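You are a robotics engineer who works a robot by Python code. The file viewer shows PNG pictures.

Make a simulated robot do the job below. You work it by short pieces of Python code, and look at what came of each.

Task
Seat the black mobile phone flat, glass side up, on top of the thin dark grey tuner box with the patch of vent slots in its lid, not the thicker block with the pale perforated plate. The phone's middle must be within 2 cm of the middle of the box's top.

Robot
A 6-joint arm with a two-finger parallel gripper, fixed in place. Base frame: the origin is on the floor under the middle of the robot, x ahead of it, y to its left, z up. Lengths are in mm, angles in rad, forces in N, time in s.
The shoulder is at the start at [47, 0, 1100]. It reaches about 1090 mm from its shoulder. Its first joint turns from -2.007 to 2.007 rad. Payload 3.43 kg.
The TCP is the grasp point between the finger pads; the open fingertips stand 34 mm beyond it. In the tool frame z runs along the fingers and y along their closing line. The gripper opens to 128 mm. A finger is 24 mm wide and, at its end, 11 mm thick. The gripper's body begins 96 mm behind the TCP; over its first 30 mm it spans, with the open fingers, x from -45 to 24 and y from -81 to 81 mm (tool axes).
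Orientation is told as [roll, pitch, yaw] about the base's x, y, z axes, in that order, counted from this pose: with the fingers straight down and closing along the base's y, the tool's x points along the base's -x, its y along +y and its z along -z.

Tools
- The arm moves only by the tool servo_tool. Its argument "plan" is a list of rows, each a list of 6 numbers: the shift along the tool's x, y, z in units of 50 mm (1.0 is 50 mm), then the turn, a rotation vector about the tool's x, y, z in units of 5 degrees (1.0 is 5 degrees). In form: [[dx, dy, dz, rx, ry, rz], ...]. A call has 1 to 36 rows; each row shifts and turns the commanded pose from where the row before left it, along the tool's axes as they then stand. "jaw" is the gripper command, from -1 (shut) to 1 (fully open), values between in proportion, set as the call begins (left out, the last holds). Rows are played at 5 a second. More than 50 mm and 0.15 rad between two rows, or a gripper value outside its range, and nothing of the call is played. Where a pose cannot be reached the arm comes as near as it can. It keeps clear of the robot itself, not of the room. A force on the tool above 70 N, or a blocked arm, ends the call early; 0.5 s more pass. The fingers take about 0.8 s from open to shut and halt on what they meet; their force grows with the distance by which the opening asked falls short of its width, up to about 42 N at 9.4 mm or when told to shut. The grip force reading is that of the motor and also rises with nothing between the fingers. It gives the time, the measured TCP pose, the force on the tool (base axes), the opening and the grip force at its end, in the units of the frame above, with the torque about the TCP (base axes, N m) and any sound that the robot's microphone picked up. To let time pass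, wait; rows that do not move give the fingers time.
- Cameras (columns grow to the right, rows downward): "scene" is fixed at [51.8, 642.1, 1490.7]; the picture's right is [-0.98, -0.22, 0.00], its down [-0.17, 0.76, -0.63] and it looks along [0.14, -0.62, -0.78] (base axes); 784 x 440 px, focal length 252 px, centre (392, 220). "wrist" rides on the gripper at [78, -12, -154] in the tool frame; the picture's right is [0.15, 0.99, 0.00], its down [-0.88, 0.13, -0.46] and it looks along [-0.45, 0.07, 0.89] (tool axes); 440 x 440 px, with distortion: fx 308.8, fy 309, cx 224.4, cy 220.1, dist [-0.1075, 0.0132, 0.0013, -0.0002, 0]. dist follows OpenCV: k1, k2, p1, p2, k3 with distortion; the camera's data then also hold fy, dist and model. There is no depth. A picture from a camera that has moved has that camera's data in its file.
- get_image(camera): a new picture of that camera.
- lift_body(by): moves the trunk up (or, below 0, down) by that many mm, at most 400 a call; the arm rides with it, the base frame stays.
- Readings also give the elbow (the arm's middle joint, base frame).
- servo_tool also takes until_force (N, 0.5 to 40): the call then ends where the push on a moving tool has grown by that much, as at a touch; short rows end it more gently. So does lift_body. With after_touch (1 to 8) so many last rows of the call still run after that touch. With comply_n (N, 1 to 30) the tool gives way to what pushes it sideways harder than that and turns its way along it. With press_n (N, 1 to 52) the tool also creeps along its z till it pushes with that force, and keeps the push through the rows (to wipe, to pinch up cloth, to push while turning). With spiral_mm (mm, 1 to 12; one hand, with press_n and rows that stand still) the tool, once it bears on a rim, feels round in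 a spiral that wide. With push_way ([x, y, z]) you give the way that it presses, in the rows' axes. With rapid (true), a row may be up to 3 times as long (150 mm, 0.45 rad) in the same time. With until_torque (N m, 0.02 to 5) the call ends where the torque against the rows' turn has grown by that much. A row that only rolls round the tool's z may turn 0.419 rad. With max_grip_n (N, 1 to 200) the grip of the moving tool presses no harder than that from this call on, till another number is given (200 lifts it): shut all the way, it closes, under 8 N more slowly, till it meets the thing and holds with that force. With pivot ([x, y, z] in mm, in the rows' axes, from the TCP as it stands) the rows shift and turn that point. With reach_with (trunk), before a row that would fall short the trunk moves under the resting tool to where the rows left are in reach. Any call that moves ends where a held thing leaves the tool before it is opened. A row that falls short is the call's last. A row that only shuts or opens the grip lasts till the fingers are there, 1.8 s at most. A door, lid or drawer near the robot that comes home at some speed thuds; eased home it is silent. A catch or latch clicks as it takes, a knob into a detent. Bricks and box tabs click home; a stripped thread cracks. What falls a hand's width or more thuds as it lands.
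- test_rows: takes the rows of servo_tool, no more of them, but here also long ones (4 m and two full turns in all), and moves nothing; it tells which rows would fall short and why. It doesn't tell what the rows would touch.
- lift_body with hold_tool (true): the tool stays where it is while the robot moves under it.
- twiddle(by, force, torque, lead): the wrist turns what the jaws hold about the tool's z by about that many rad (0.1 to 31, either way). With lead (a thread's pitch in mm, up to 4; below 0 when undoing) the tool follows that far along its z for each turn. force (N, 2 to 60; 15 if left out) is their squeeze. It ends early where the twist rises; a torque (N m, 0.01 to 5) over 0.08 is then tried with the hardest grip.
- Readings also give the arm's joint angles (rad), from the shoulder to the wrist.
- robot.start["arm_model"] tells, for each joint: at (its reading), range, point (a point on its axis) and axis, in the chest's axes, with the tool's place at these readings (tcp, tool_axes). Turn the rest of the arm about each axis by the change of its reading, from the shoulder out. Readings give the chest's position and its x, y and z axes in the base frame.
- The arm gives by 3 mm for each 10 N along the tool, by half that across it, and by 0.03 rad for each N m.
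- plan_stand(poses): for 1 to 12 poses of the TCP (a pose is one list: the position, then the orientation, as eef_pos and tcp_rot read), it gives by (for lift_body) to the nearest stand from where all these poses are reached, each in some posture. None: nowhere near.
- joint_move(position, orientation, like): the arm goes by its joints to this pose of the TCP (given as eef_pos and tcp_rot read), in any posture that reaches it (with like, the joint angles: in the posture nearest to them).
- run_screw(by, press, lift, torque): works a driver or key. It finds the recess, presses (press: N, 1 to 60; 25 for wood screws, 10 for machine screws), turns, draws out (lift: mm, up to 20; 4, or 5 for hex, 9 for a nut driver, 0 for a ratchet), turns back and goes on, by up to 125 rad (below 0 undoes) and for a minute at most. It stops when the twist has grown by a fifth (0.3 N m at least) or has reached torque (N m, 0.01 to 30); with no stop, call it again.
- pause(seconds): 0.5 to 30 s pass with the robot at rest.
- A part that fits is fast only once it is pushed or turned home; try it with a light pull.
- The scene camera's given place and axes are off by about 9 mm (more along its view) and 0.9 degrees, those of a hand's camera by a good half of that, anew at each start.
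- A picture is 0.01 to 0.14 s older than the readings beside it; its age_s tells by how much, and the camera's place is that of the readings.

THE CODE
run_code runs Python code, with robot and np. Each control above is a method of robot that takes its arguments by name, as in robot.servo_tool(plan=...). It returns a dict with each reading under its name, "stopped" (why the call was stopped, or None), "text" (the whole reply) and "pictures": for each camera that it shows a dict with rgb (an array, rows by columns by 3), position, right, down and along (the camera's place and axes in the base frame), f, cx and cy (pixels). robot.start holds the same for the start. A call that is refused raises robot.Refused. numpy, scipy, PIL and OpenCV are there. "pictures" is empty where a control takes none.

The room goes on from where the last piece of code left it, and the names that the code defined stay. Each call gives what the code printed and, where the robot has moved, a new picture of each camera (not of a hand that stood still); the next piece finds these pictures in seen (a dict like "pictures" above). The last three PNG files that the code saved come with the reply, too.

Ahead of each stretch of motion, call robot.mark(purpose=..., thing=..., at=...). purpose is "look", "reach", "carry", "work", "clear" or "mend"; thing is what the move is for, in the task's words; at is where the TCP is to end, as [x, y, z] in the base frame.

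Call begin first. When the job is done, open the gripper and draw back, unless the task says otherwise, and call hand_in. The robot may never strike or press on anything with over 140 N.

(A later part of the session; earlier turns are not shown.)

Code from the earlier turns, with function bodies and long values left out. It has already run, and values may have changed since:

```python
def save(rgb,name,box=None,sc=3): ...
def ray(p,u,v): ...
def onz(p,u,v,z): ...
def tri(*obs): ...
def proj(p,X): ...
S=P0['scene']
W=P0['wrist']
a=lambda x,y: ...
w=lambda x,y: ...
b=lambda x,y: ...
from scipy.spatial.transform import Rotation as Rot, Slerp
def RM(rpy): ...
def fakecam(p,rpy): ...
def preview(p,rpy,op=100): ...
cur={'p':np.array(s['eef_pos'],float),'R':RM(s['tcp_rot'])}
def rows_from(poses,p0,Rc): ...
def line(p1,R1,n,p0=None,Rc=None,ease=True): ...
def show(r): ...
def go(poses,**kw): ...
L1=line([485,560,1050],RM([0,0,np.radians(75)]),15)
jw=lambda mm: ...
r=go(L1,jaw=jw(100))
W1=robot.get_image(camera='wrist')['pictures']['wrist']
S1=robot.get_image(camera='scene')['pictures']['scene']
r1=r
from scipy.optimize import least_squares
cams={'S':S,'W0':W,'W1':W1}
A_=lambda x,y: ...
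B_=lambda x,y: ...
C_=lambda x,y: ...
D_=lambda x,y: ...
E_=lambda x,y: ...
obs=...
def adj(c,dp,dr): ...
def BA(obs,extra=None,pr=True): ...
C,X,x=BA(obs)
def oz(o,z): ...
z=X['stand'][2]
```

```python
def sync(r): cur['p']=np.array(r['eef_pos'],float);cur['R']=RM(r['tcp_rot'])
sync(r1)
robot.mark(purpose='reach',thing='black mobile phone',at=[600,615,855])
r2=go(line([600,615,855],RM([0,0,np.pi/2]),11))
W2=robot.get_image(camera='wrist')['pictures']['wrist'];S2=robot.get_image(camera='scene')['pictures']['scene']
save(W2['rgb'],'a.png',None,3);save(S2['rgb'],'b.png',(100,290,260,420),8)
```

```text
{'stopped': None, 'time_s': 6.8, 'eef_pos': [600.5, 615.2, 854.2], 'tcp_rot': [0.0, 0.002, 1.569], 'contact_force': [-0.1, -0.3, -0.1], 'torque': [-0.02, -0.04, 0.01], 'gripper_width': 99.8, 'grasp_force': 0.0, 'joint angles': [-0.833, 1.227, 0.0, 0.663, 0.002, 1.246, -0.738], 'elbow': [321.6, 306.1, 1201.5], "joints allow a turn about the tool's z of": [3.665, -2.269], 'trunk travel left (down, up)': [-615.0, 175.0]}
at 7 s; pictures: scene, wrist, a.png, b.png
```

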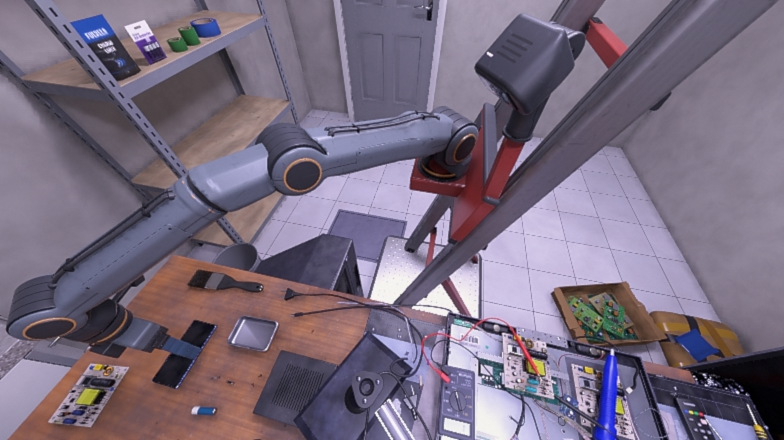

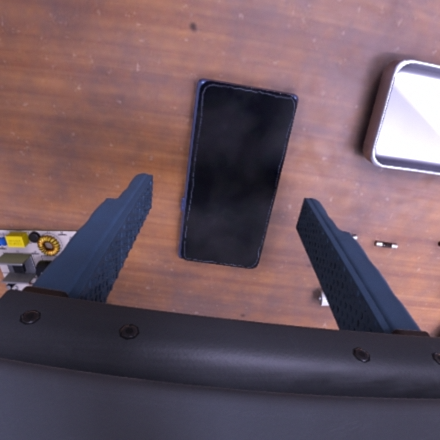

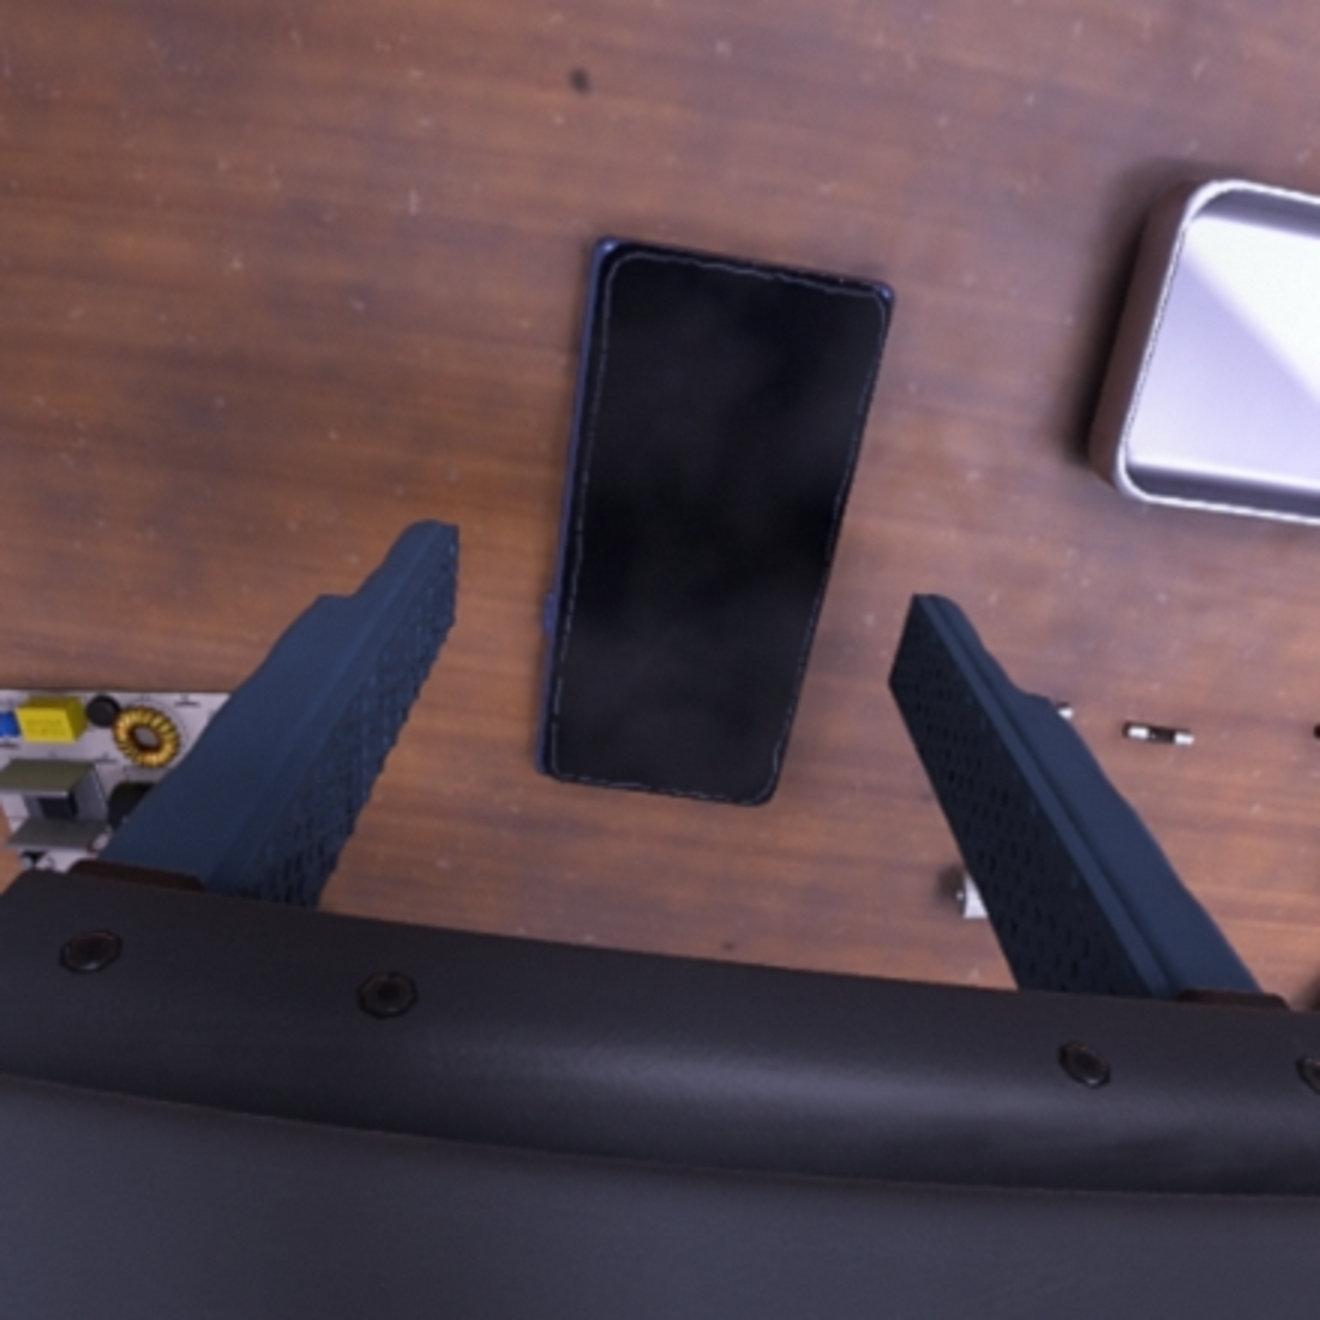

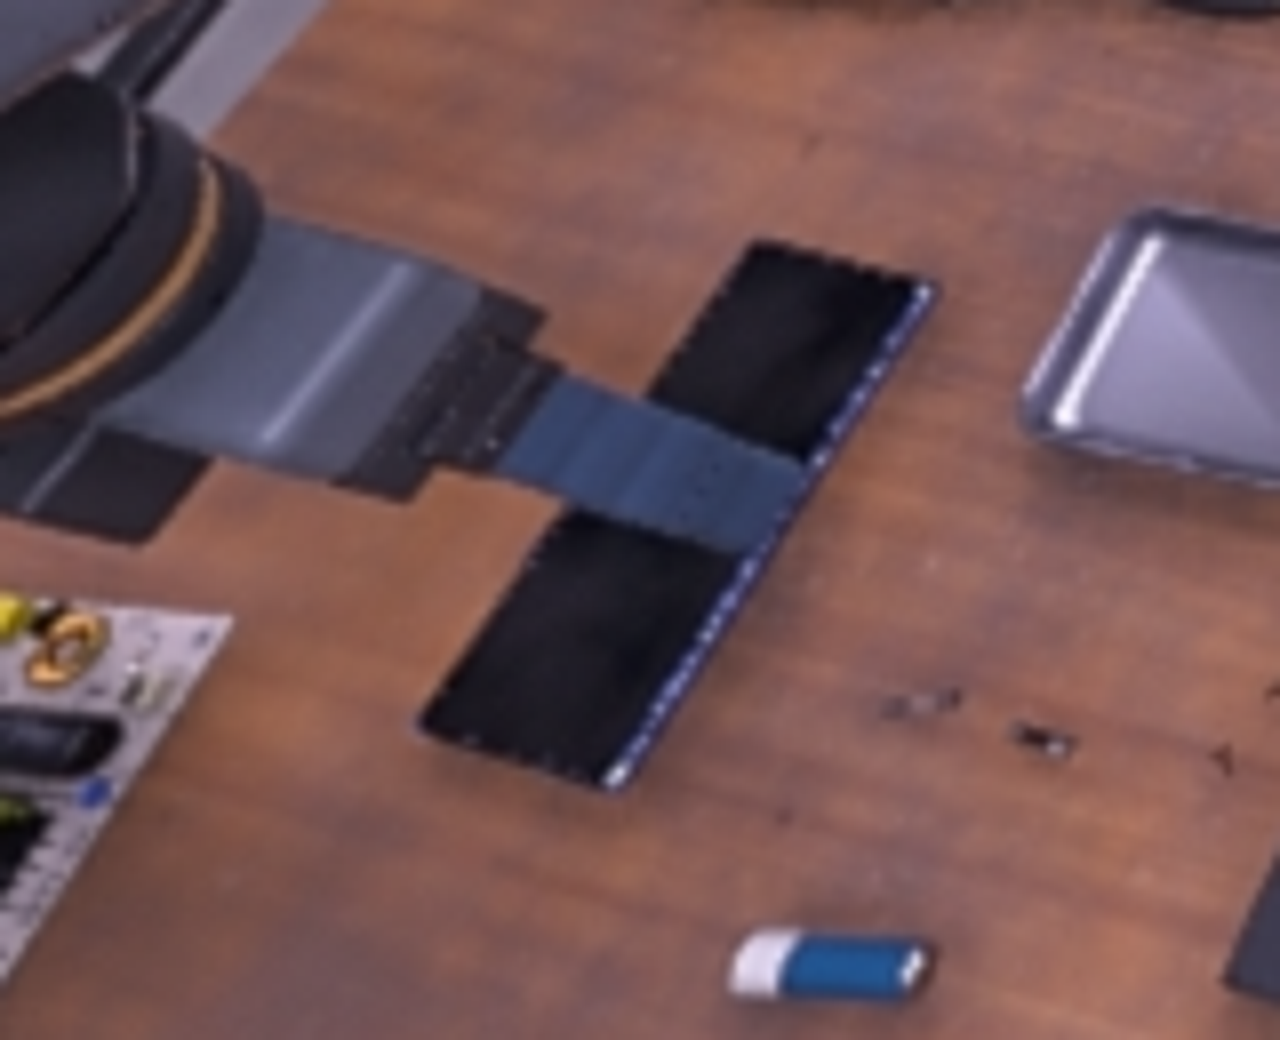

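```python
cams['W2']=W2
F_=lambda x,y:('W2',x/3,y/3)
G_=lambda x,y:('S',100+x/8,290+y/8)
obs['t_spot3']=[D_(326,333),F_(580,80),G_(806,148)]
obs['t_spot4']=[D_(576,769),F_(729,946)]
obs['t_spot5']=[D_(651,650),G_(783,816)]
obs['diode']=[B_(240,420),D_(768,580),F_(1159,735)]
obs['ph1']=[G_(930,283),C_(463,884),D_(507,385),F_(893,288)]
obs['ph2']=[G_(755,240),D_(359,404),F_(600,237)]
obs['ph3']=[G_(610,790),D_(555,673),F_(770,805)]
p2=np.array(r2['eef_pos']);R2=RM(r2['tcp_rot'])
def extra(C,x):
    r=[]
    for t,o in [((12,49.9,34),F_(913,594)),((-12,49.9,34),F_(889,683)),((12,-49.9,34),F_(459,527)),((-12,-49.9,34),F_(456,617))]:
        r+=list((proj(C['W2'],p2+R2@np.array(t))[0]-o[1:])/1.5)
    for t,o in [((12,60,34),G_(805,465)),((-12,60,34),G_(745,552))]:
        r+=list((proj(C['S'],p2+R2@np.array(t))[0]-o[1:])/1.5)
    return r
C,X,x=BA(obs,None,False);print(np.round(extra(C,x),1))
C,X,x=BA(obs,extra);print(np.round(extra(C,x),1))
zt=x[12]
for z in(zt+7,):
    print([oz(F_(*q),z) for q in [(600,236),(896,287),(771,808),(543,778)]])
print('button',oz(F_(547,595),zt+4),oz(F_(545,630),zt+4))
```

```text
cost 12.042608547318137 cam [-4.7159  0.5715  4.5256  0.0003 -0.0009 -0.     -2.0024 -5.6633 -3.3106  0.0045  0.0041 -0.009 ] table,box z [776.9 796.4] [5.3 5.4]
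[-0.8  1.6 -1.5  2.6 -0.1  1.4 -0.8  3.7 -0.7  0.5 -0.4  0.5]
cost 14.819944959227275 cam [-3.6734 -0.3801  3.1564  0.0001 -0.0031 -0.0027 -3.4605 -3.1784 -3.4741  0.0066  0.008  -0.0121] table,box z [777.  796.7] [2.2 2.4]
t_spot [307.2 497.9 776.6] [0.3, 0.2, 0.2]
t_spot2 [805.4 582.9 777.2] [0.8, 0.7]
usb [382.  473.3 782.1] [0.7, 0.6, 0.2]
pin1 [442.1 415.4 784.8] [0.1, 0.1]
pin2 [438.4 434.3 786.2] [0.1, 0.1]
hole [509.8 421.7 790.9] [0.4, 0.2, 0.2]
plugA [423.7 403.9 784.8] [0.6, 0.3, 0.4]
plugB [416.5 438.1 787.7] [0.6, 0.3, 0.3]
t_screw1 [387.4 621.6 777.1] [0.2, 0.1]
t_screw2 [394.8 641.8 777. ] [0.1, 0.0]
diode [449.7 649.6 779.5] [0.2, 0.2, 0.1]
b_c1 [358.2 560.6 796.6] [0.3, 0.1]
b_c2 [209.4 560.3 796.6] [0.4, 0.2]
b_v1 [325.2 584.2 796.7] [0.3, 0.2]
b_v2 [234.9 584.4 796.7] [0.3, 0.2]
b_v3 [325.2 664.3 796.7] [0.3, 0.2]
stand [264.2 679.8 798.3] [0.3, 0.2]
stand_in [248.2 669.3 809.8] [0.3, 0.2]
ph1 [561.9 542.7 781.3] [1.1, 0.2, 0.3, 0.1]
ph2 [631.1 543.  781.8] [0.5, 0.2, 0.1]
ph3 [561.7 688.4 784.2] [0.2, 0.4, 0.2]
t_spot3 [640.4 510.6 777. ] [0.2, 0.0, 0.5]
t_spot4 [561.4 752.  777. ] [0.2, 0.1]
t_spot5 [512.1 683.2 777. ] [0.1, 0.1]
[-0.2 -0.3 -1.   0.8  0.8 -0.8 -0.1  1.5 -0.3  0.   0.   0. ]
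[array([631. , 542.7, 784. ]), array([561.9, 542.3, 784. ]), array([561. , 689.8, 784. ]), array([629., 690., 784.])]
button [633.7 633.7 781. ] [633.2 644.  781. ]
at 7 s; pictures: none, as the robot has not moved
```

```python
sync(r2)
robot.mark(purpose='reach',thing='black mobile phone',at=[596,615,812])
r3=go(line([596,615,812],RM([0,0,np.radians(90.4)]),8),jaw=jw(88),until_force=4)
W3=robot.get_image(camera='wrist')['pictures']['wrist'];S3=robot.get_image(camera='scene')['pictures']['scene']
save(W3['rgb'],'a.png',None,3);save(S3['rgb'],'b.png',(100,290,260,420),8)
```

```text
{'stopped': None, 'time_s': 8.9, 'eef_pos': [597.0, 615.7, 814.4], 'tcp_rot': [0.002, -0.003, 1.577], 'contact_force': [0.3, -1.8, 3.6], 'torque': [-0.12, 0.14, 0.05], 'gripper_width': 88.0, 'grasp_force': 0.0, 'joint angles': [-0.834, 1.267, 0.0, 0.681, 0.007, 1.185, -0.747], 'elbow': [323.8, 305.3, 1185.3], "joints allow a turn about the tool's z of": [3.665, -2.269], 'trunk travel left (down, up)': [-615.0, 175.0]}
at 9 s; pictures: scene, wrist, a.png, b.png
```

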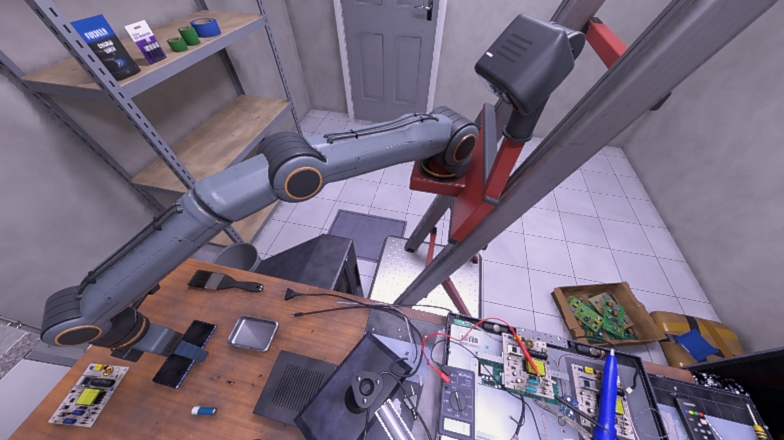

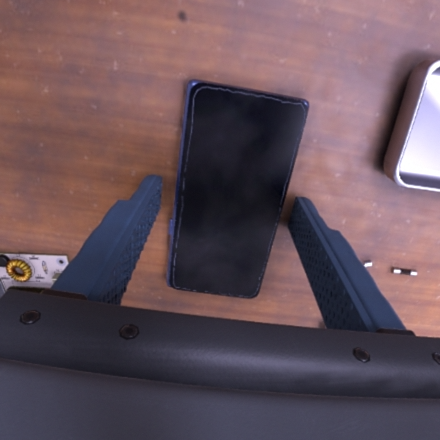

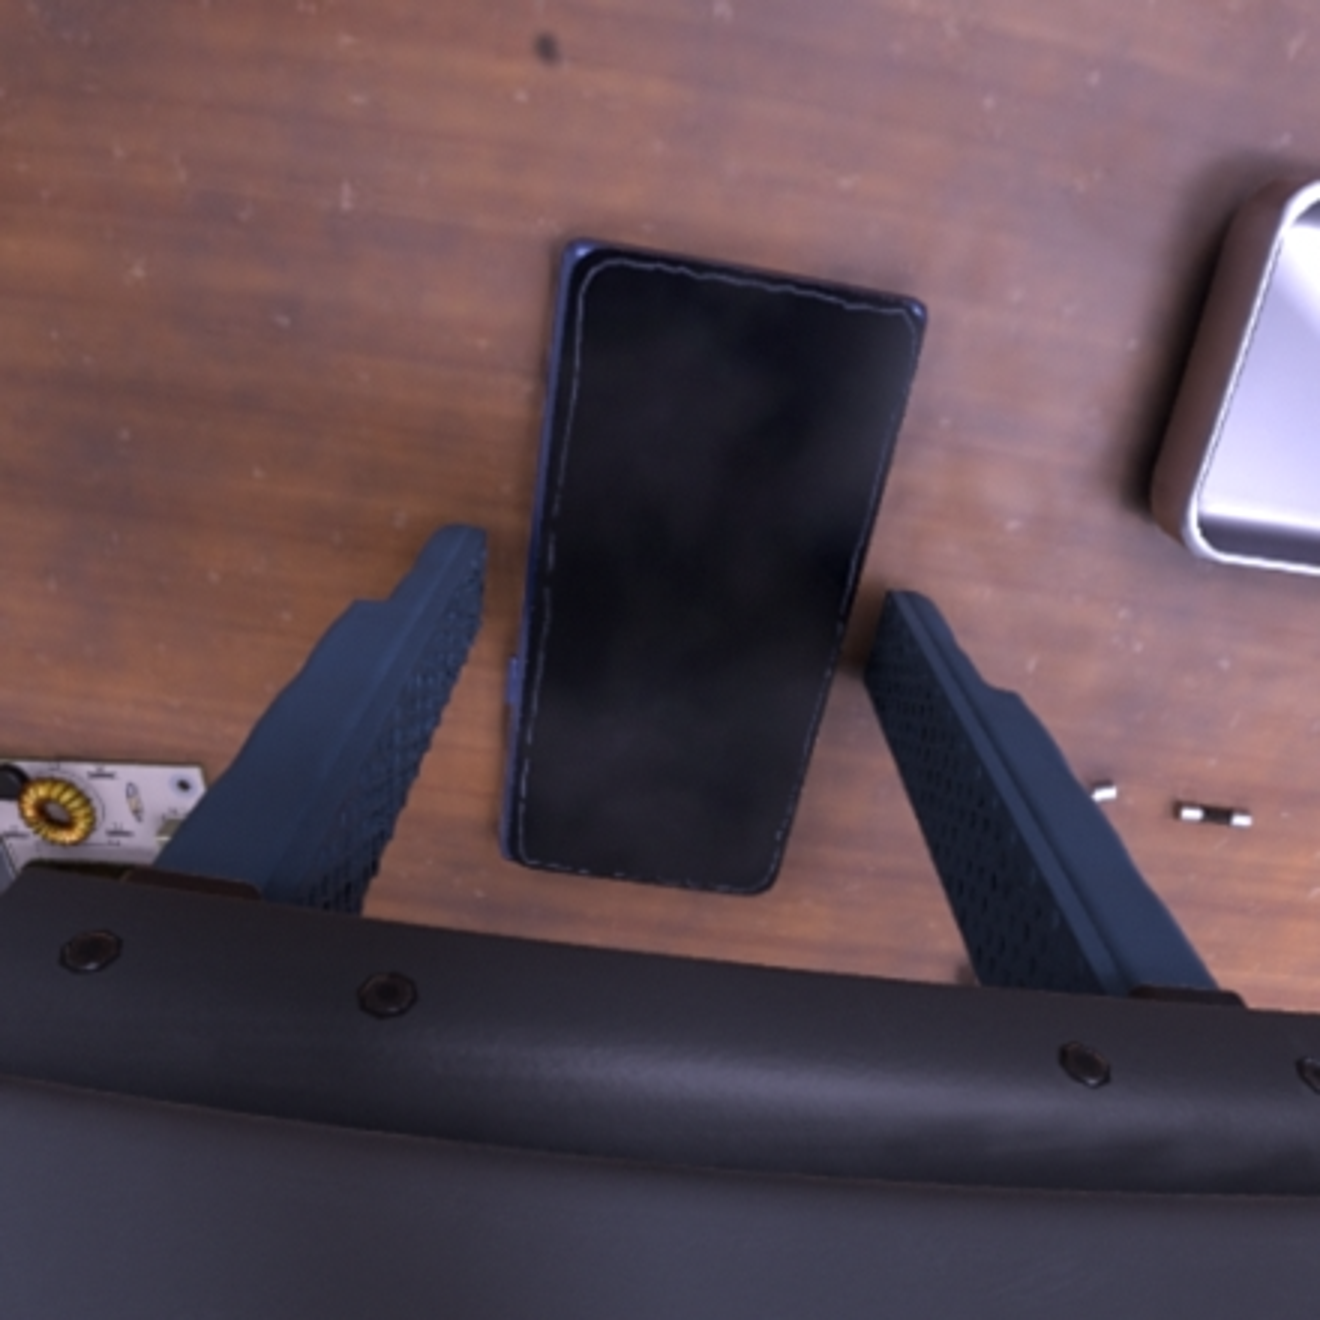

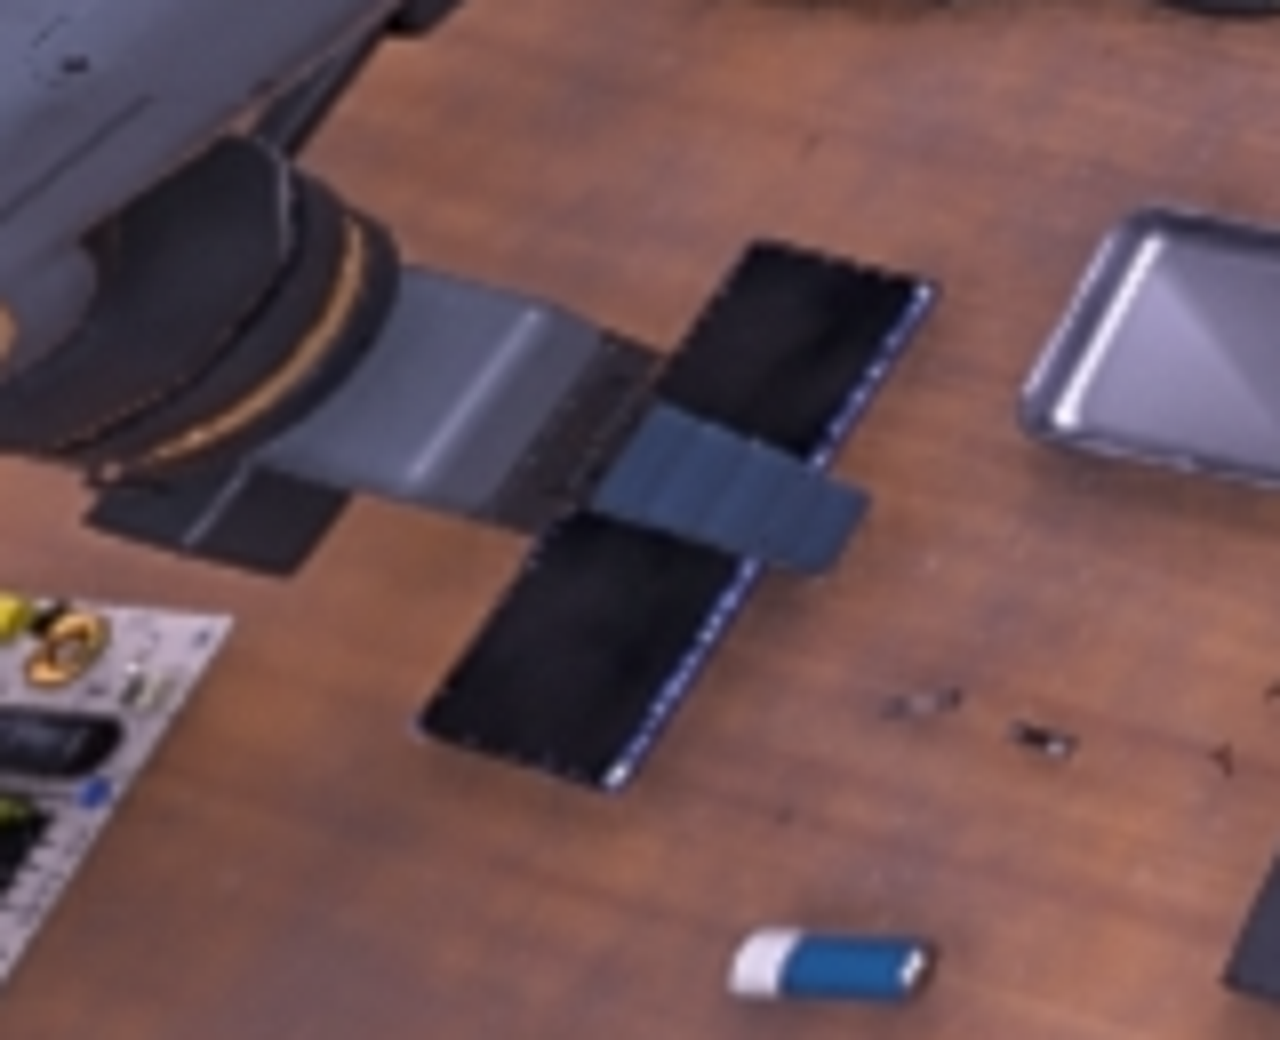

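```python
sync(r3)
robot.mark(purpose='reach',thing='black mobile phone',at=[596,615.7,815.5])
L=line(cur['p']+[-0.7,0,2.0],cur['R'],1);L+=[L[-1]]*4
r4=go(L,jaw=-1,max_grip_n=25)
W4=robot.get_image(camera='wrist')['pictures']['wrist']
save(W4['rgb'],'a.png',None,3)
```

```text
{'stopped': None, 'time_s': 10.9, 'eef_pos': [595.1, 615.5, 814.4], 'tcp_rot': [0.0, 0.002, 1.579], 'contact_force': [0.5, 0.1, -1.0], 'mean force': [-0.24, -0.02, 0.18], 'torque': [0.0, 0.0, 0.03], 'gripper_width': 71.3, 'grasp_force': 24.4, 'joint angles': [-0.836, 1.265, 0.0, 0.688, 0.003, 1.185, -0.742], 'elbow': [324.8, 304.6, 1186.4], "joints allow a turn about the tool's z of": [3.665, -2.269], 'trunk travel left (down, up)': [-615.0, 175.0]}
at 11 s; pictures: scene, wrist, a.png
```

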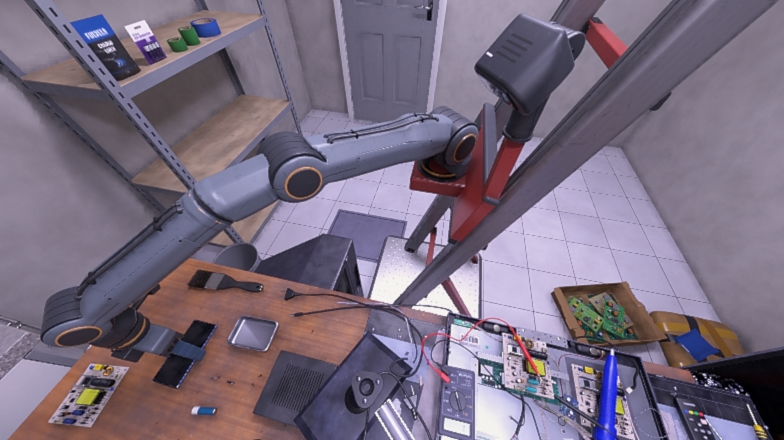

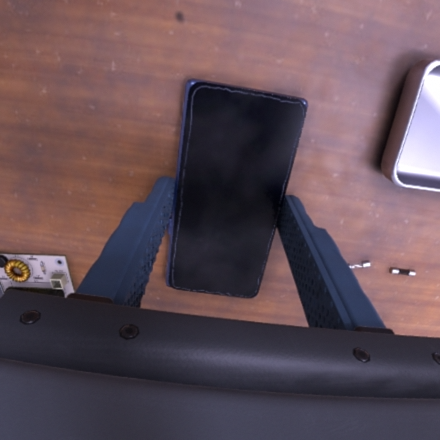

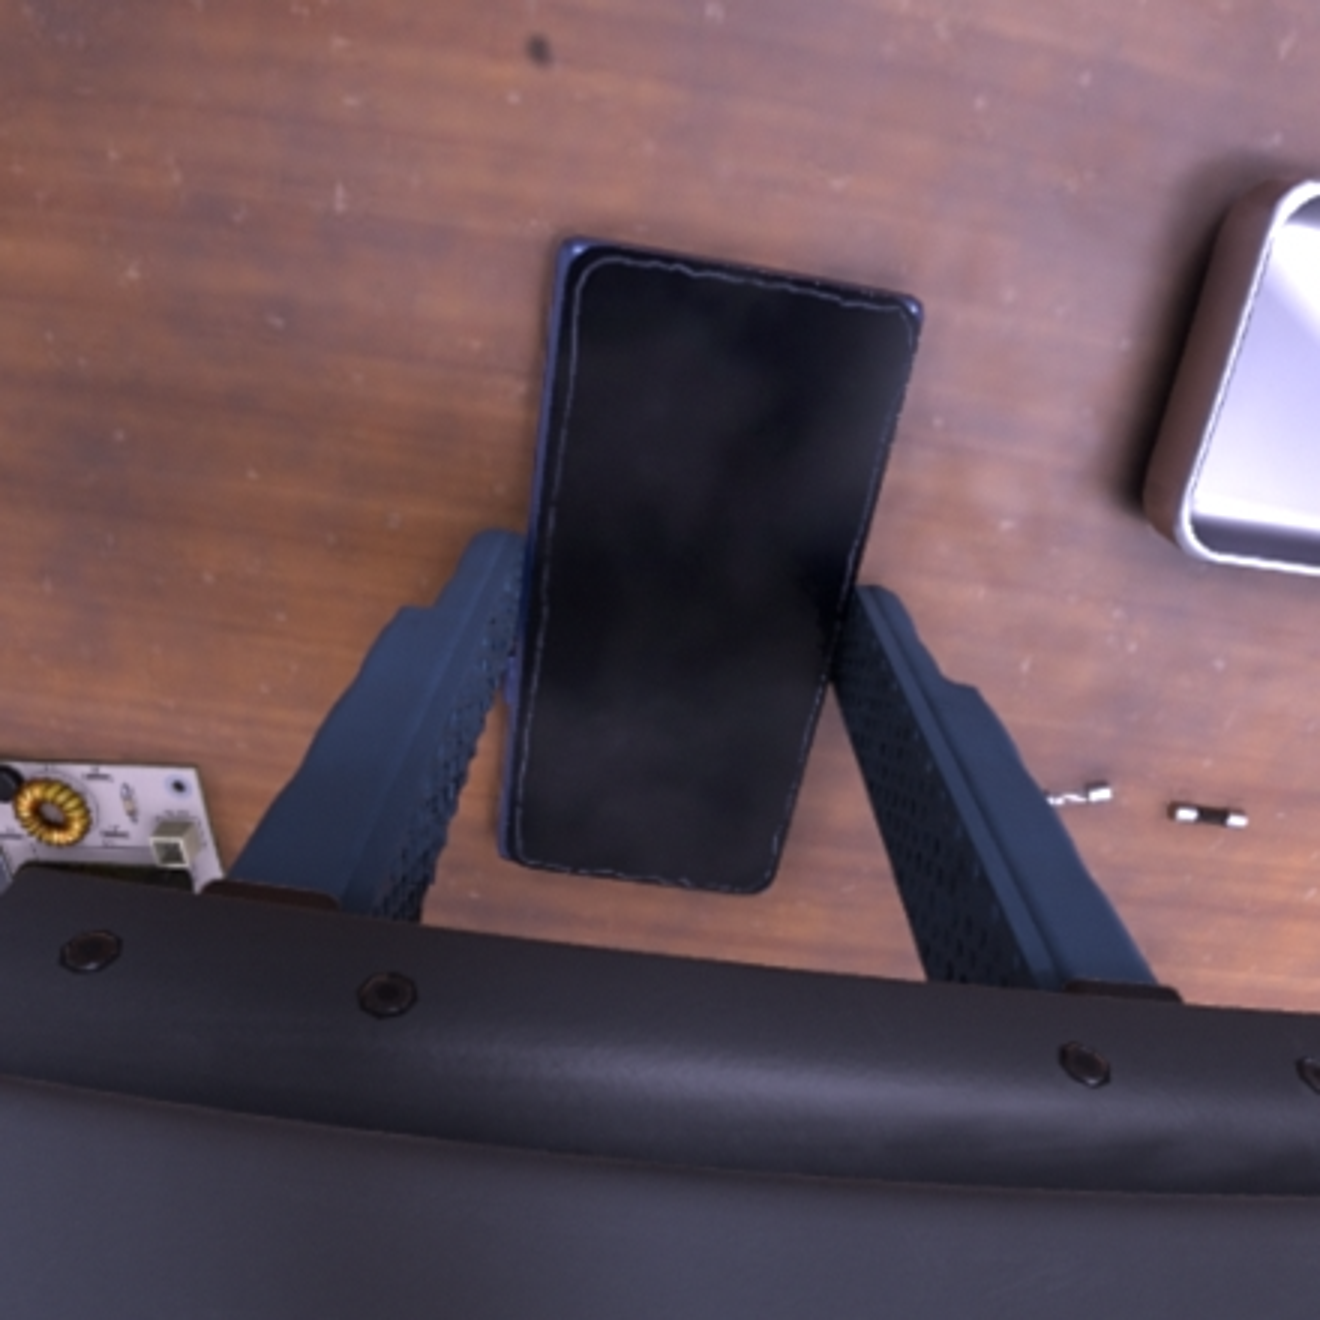

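```python
sync(r4)
def bez(ctrl,R1,n,t0=0.2):
    ctrl=[cur['p']]+[np.array(c,float) for c in ctrl];sl=Slerp([0,1],Rot.from_matrix([cur['R'],R1]));out=[]
    for i in range(1,n+1):
        t=i/n;t=t*t*(3-2*t);q=ctrl
        while len(q)>1:q=[q[j]*(1-t)+q[j+1]*t for j in range(len(q)-1)]
        out.append((q[0],sl(float(np.clip((t-t0)/(1-t0),0,1))).as_matrix()))
    return out
robot.mark(purpose='carry',thing='black mobile phone',at=[295,618,868])
L=bez([[595,615.5,915],[295,618,920],[295,618,868]],RM([0,0,np.radians(63.3)]),20)
r5=go(L)
W5=robot.get_image(camera='wrist')['pictures']['wrist'];S5=robot.get_image(camera='scene')['pictures']['scene']
save(W5['rgb'],'a.png',None,3);save(S5['rgb'],'b.png',(200,330,360,440),8)
```

```text
{'stopped': 'stopped in row 8: the held thing left the tool; the commanded pose is now the measured one', 'time_s': 13.1, 'eef_pos': [511.4, 614.4, 886.1], 'tcp_rot': [-0.003, -0.003, 1.498], 'contact_force': [-0.2, 0.0, 0.8], 'torque': [0.05, 0.01, 0.03], 'gripper_width': 48.0, 'grasp_force': 0.0, 'joint angles': [-0.916, 0.979, 0.0, 1.075, 0.003, 1.077, -0.583], 'elbow': [275.7, 293.5, 1299.4], "joints allow a turn about the tool's z of": [3.491, -2.443], 'trunk travel left (down, up)': [-615.0, 175.0], 'stopped in row 8': 'the held thing left the tool; the commanded pose is now the measured one'}
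at 13 s; pictures: scene, wrist, a.png, b.png
```

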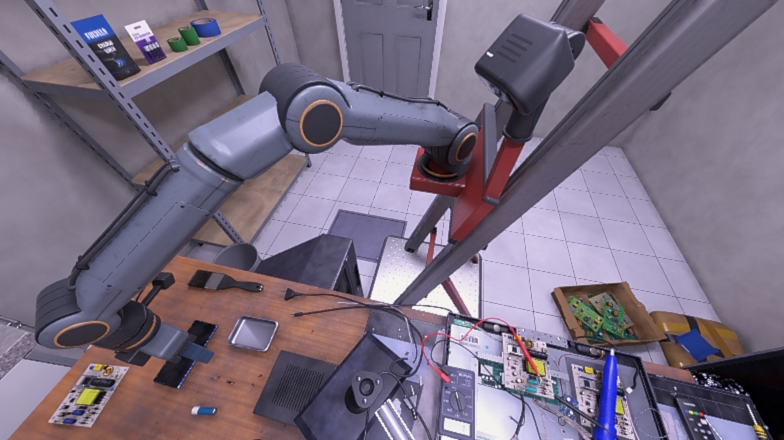

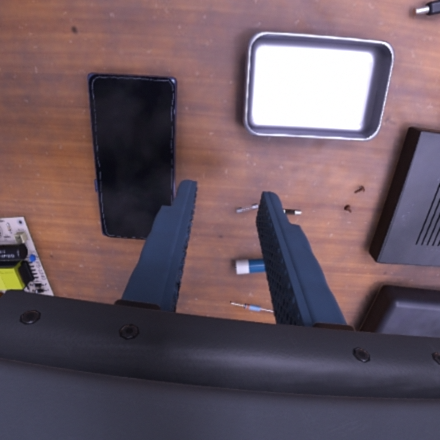

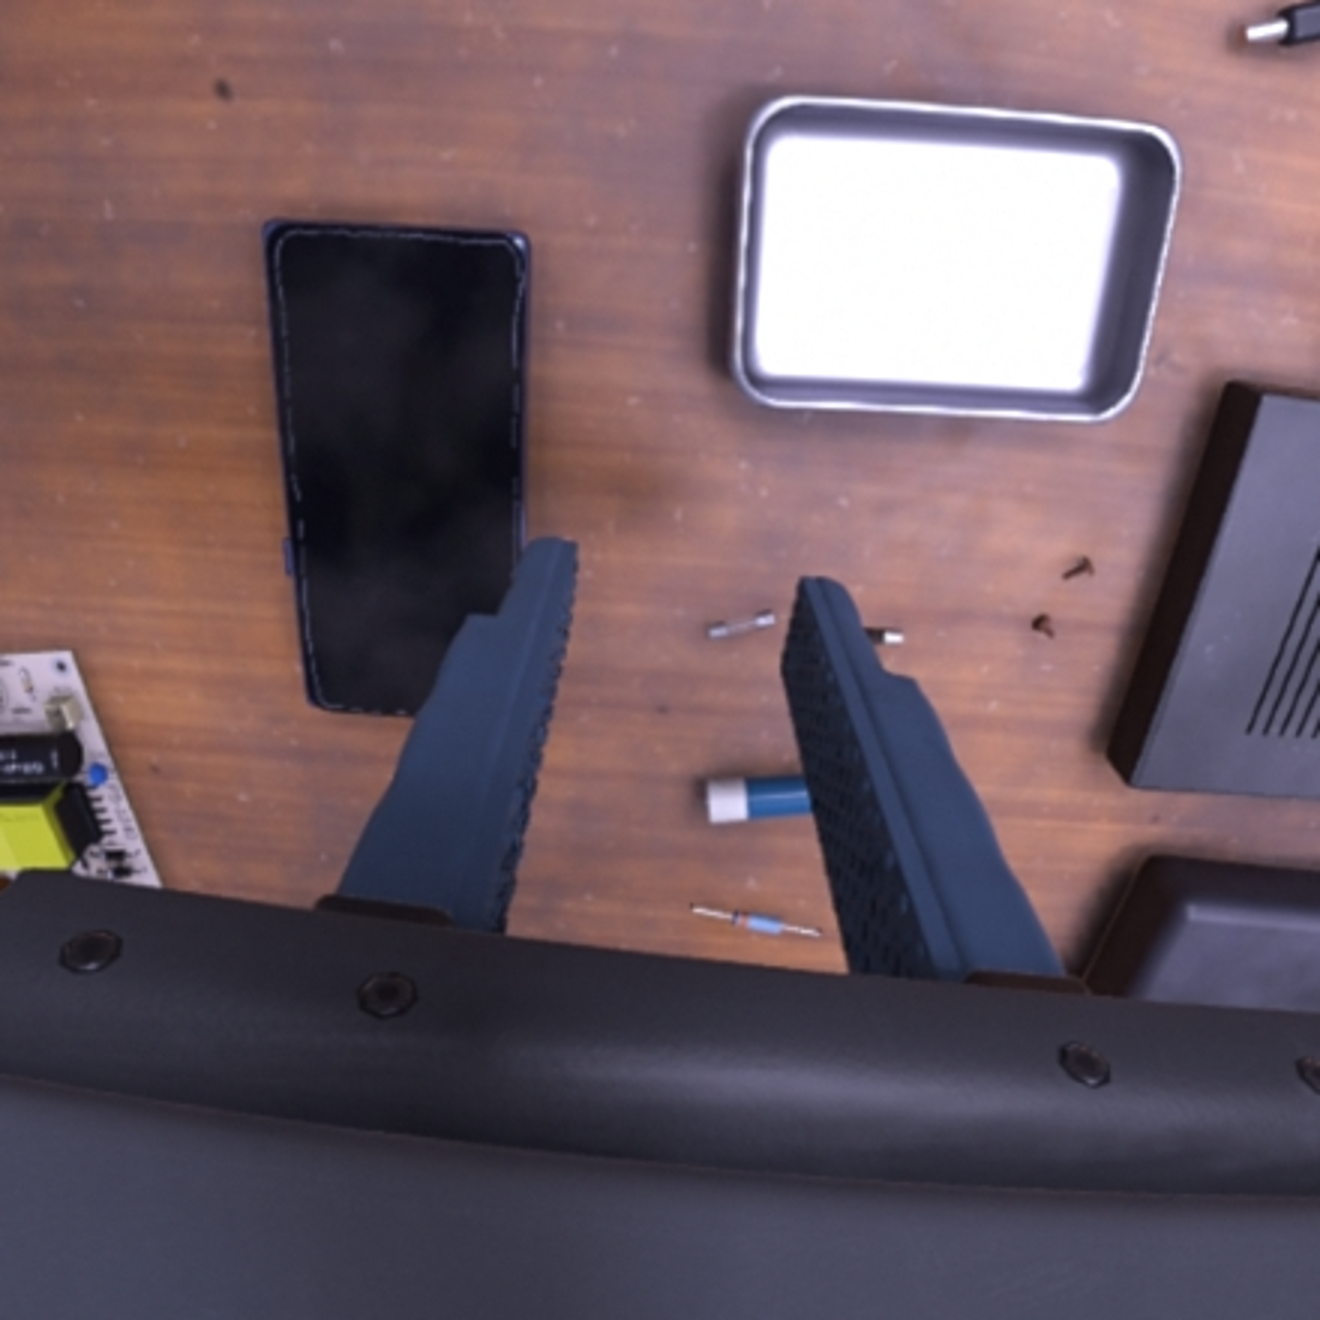

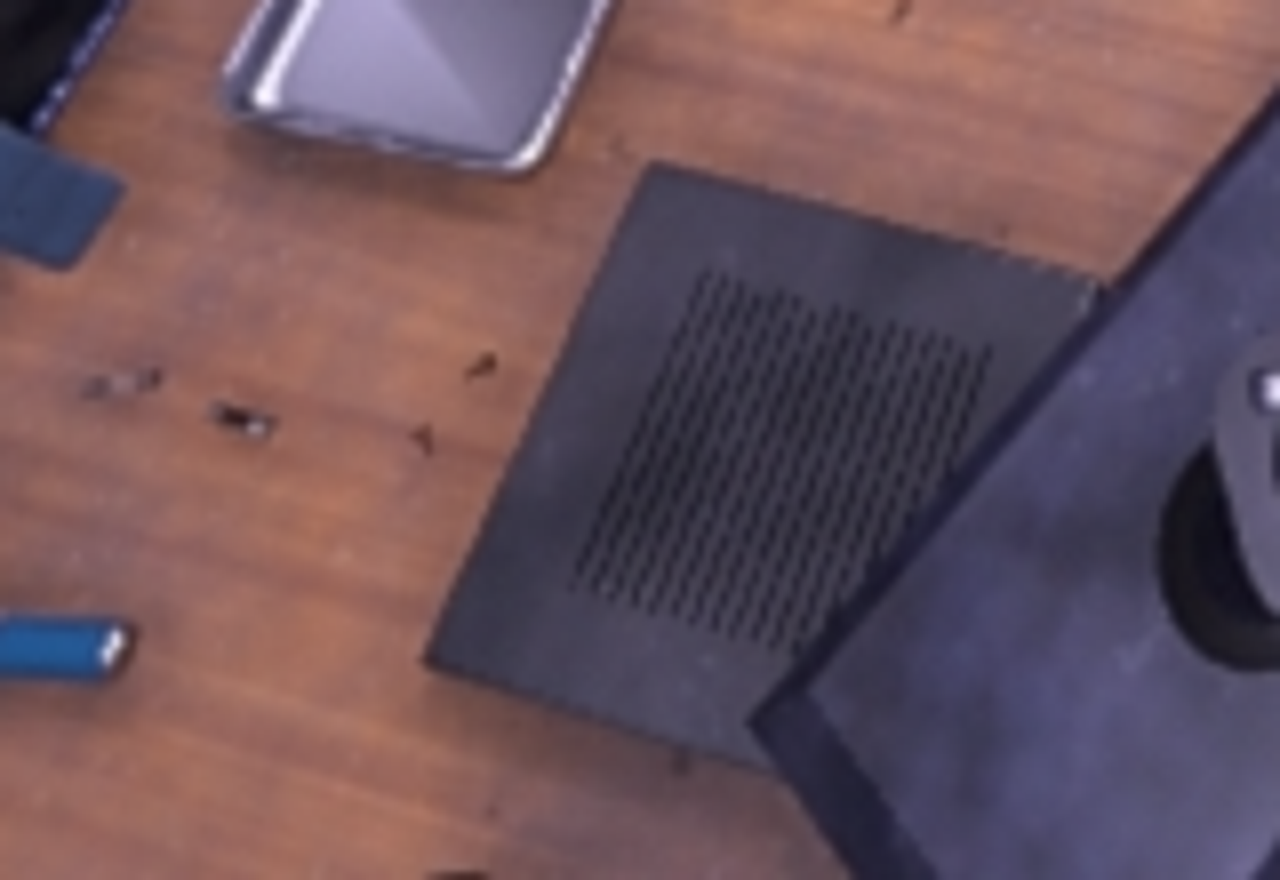

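```python
print(r5['text'])
save(W4['rgb'],'a.png',(130,150,320,260),7)
save(W3['rgb'],'b.png',(130,60,330,310),5)
save(W5['rgb'],'c.png',(60,55,210,255),6)
```

```text
time_s: 13.1
eef_pos: [511.4, 614.4, 886.1]
tcp_rot: [-0.003, -0.003, 1.498]
contact_force: [-0.2, 0.0, 0.8]
torque: [0.05, 0.01, 0.03]
gripper_width: 48.0
grasp_force: 0.0
joint angles: [-0.916, 0.979, 0.0, 1.075, 0.003, 1.077, -0.583]
elbow: [275.7, 293.5, 1299.4]
joints allow a turn about the tool's z of: [3.491, -2.443]
trunk travel left (down, up): [-615.0, 175.0]
chest position: [47.0, 9.5, 1100.8]
chest axes: [[1.0, -0.0001, 0.0003], [0.0001, 1.0, -0.0089], [-0.0003, 0.0089, 1.0]]
stopped in row 8: the held thing left the tool; the commanded pose is now the measured one
at 13 s; pictures: a.png, b.png, c.png
```

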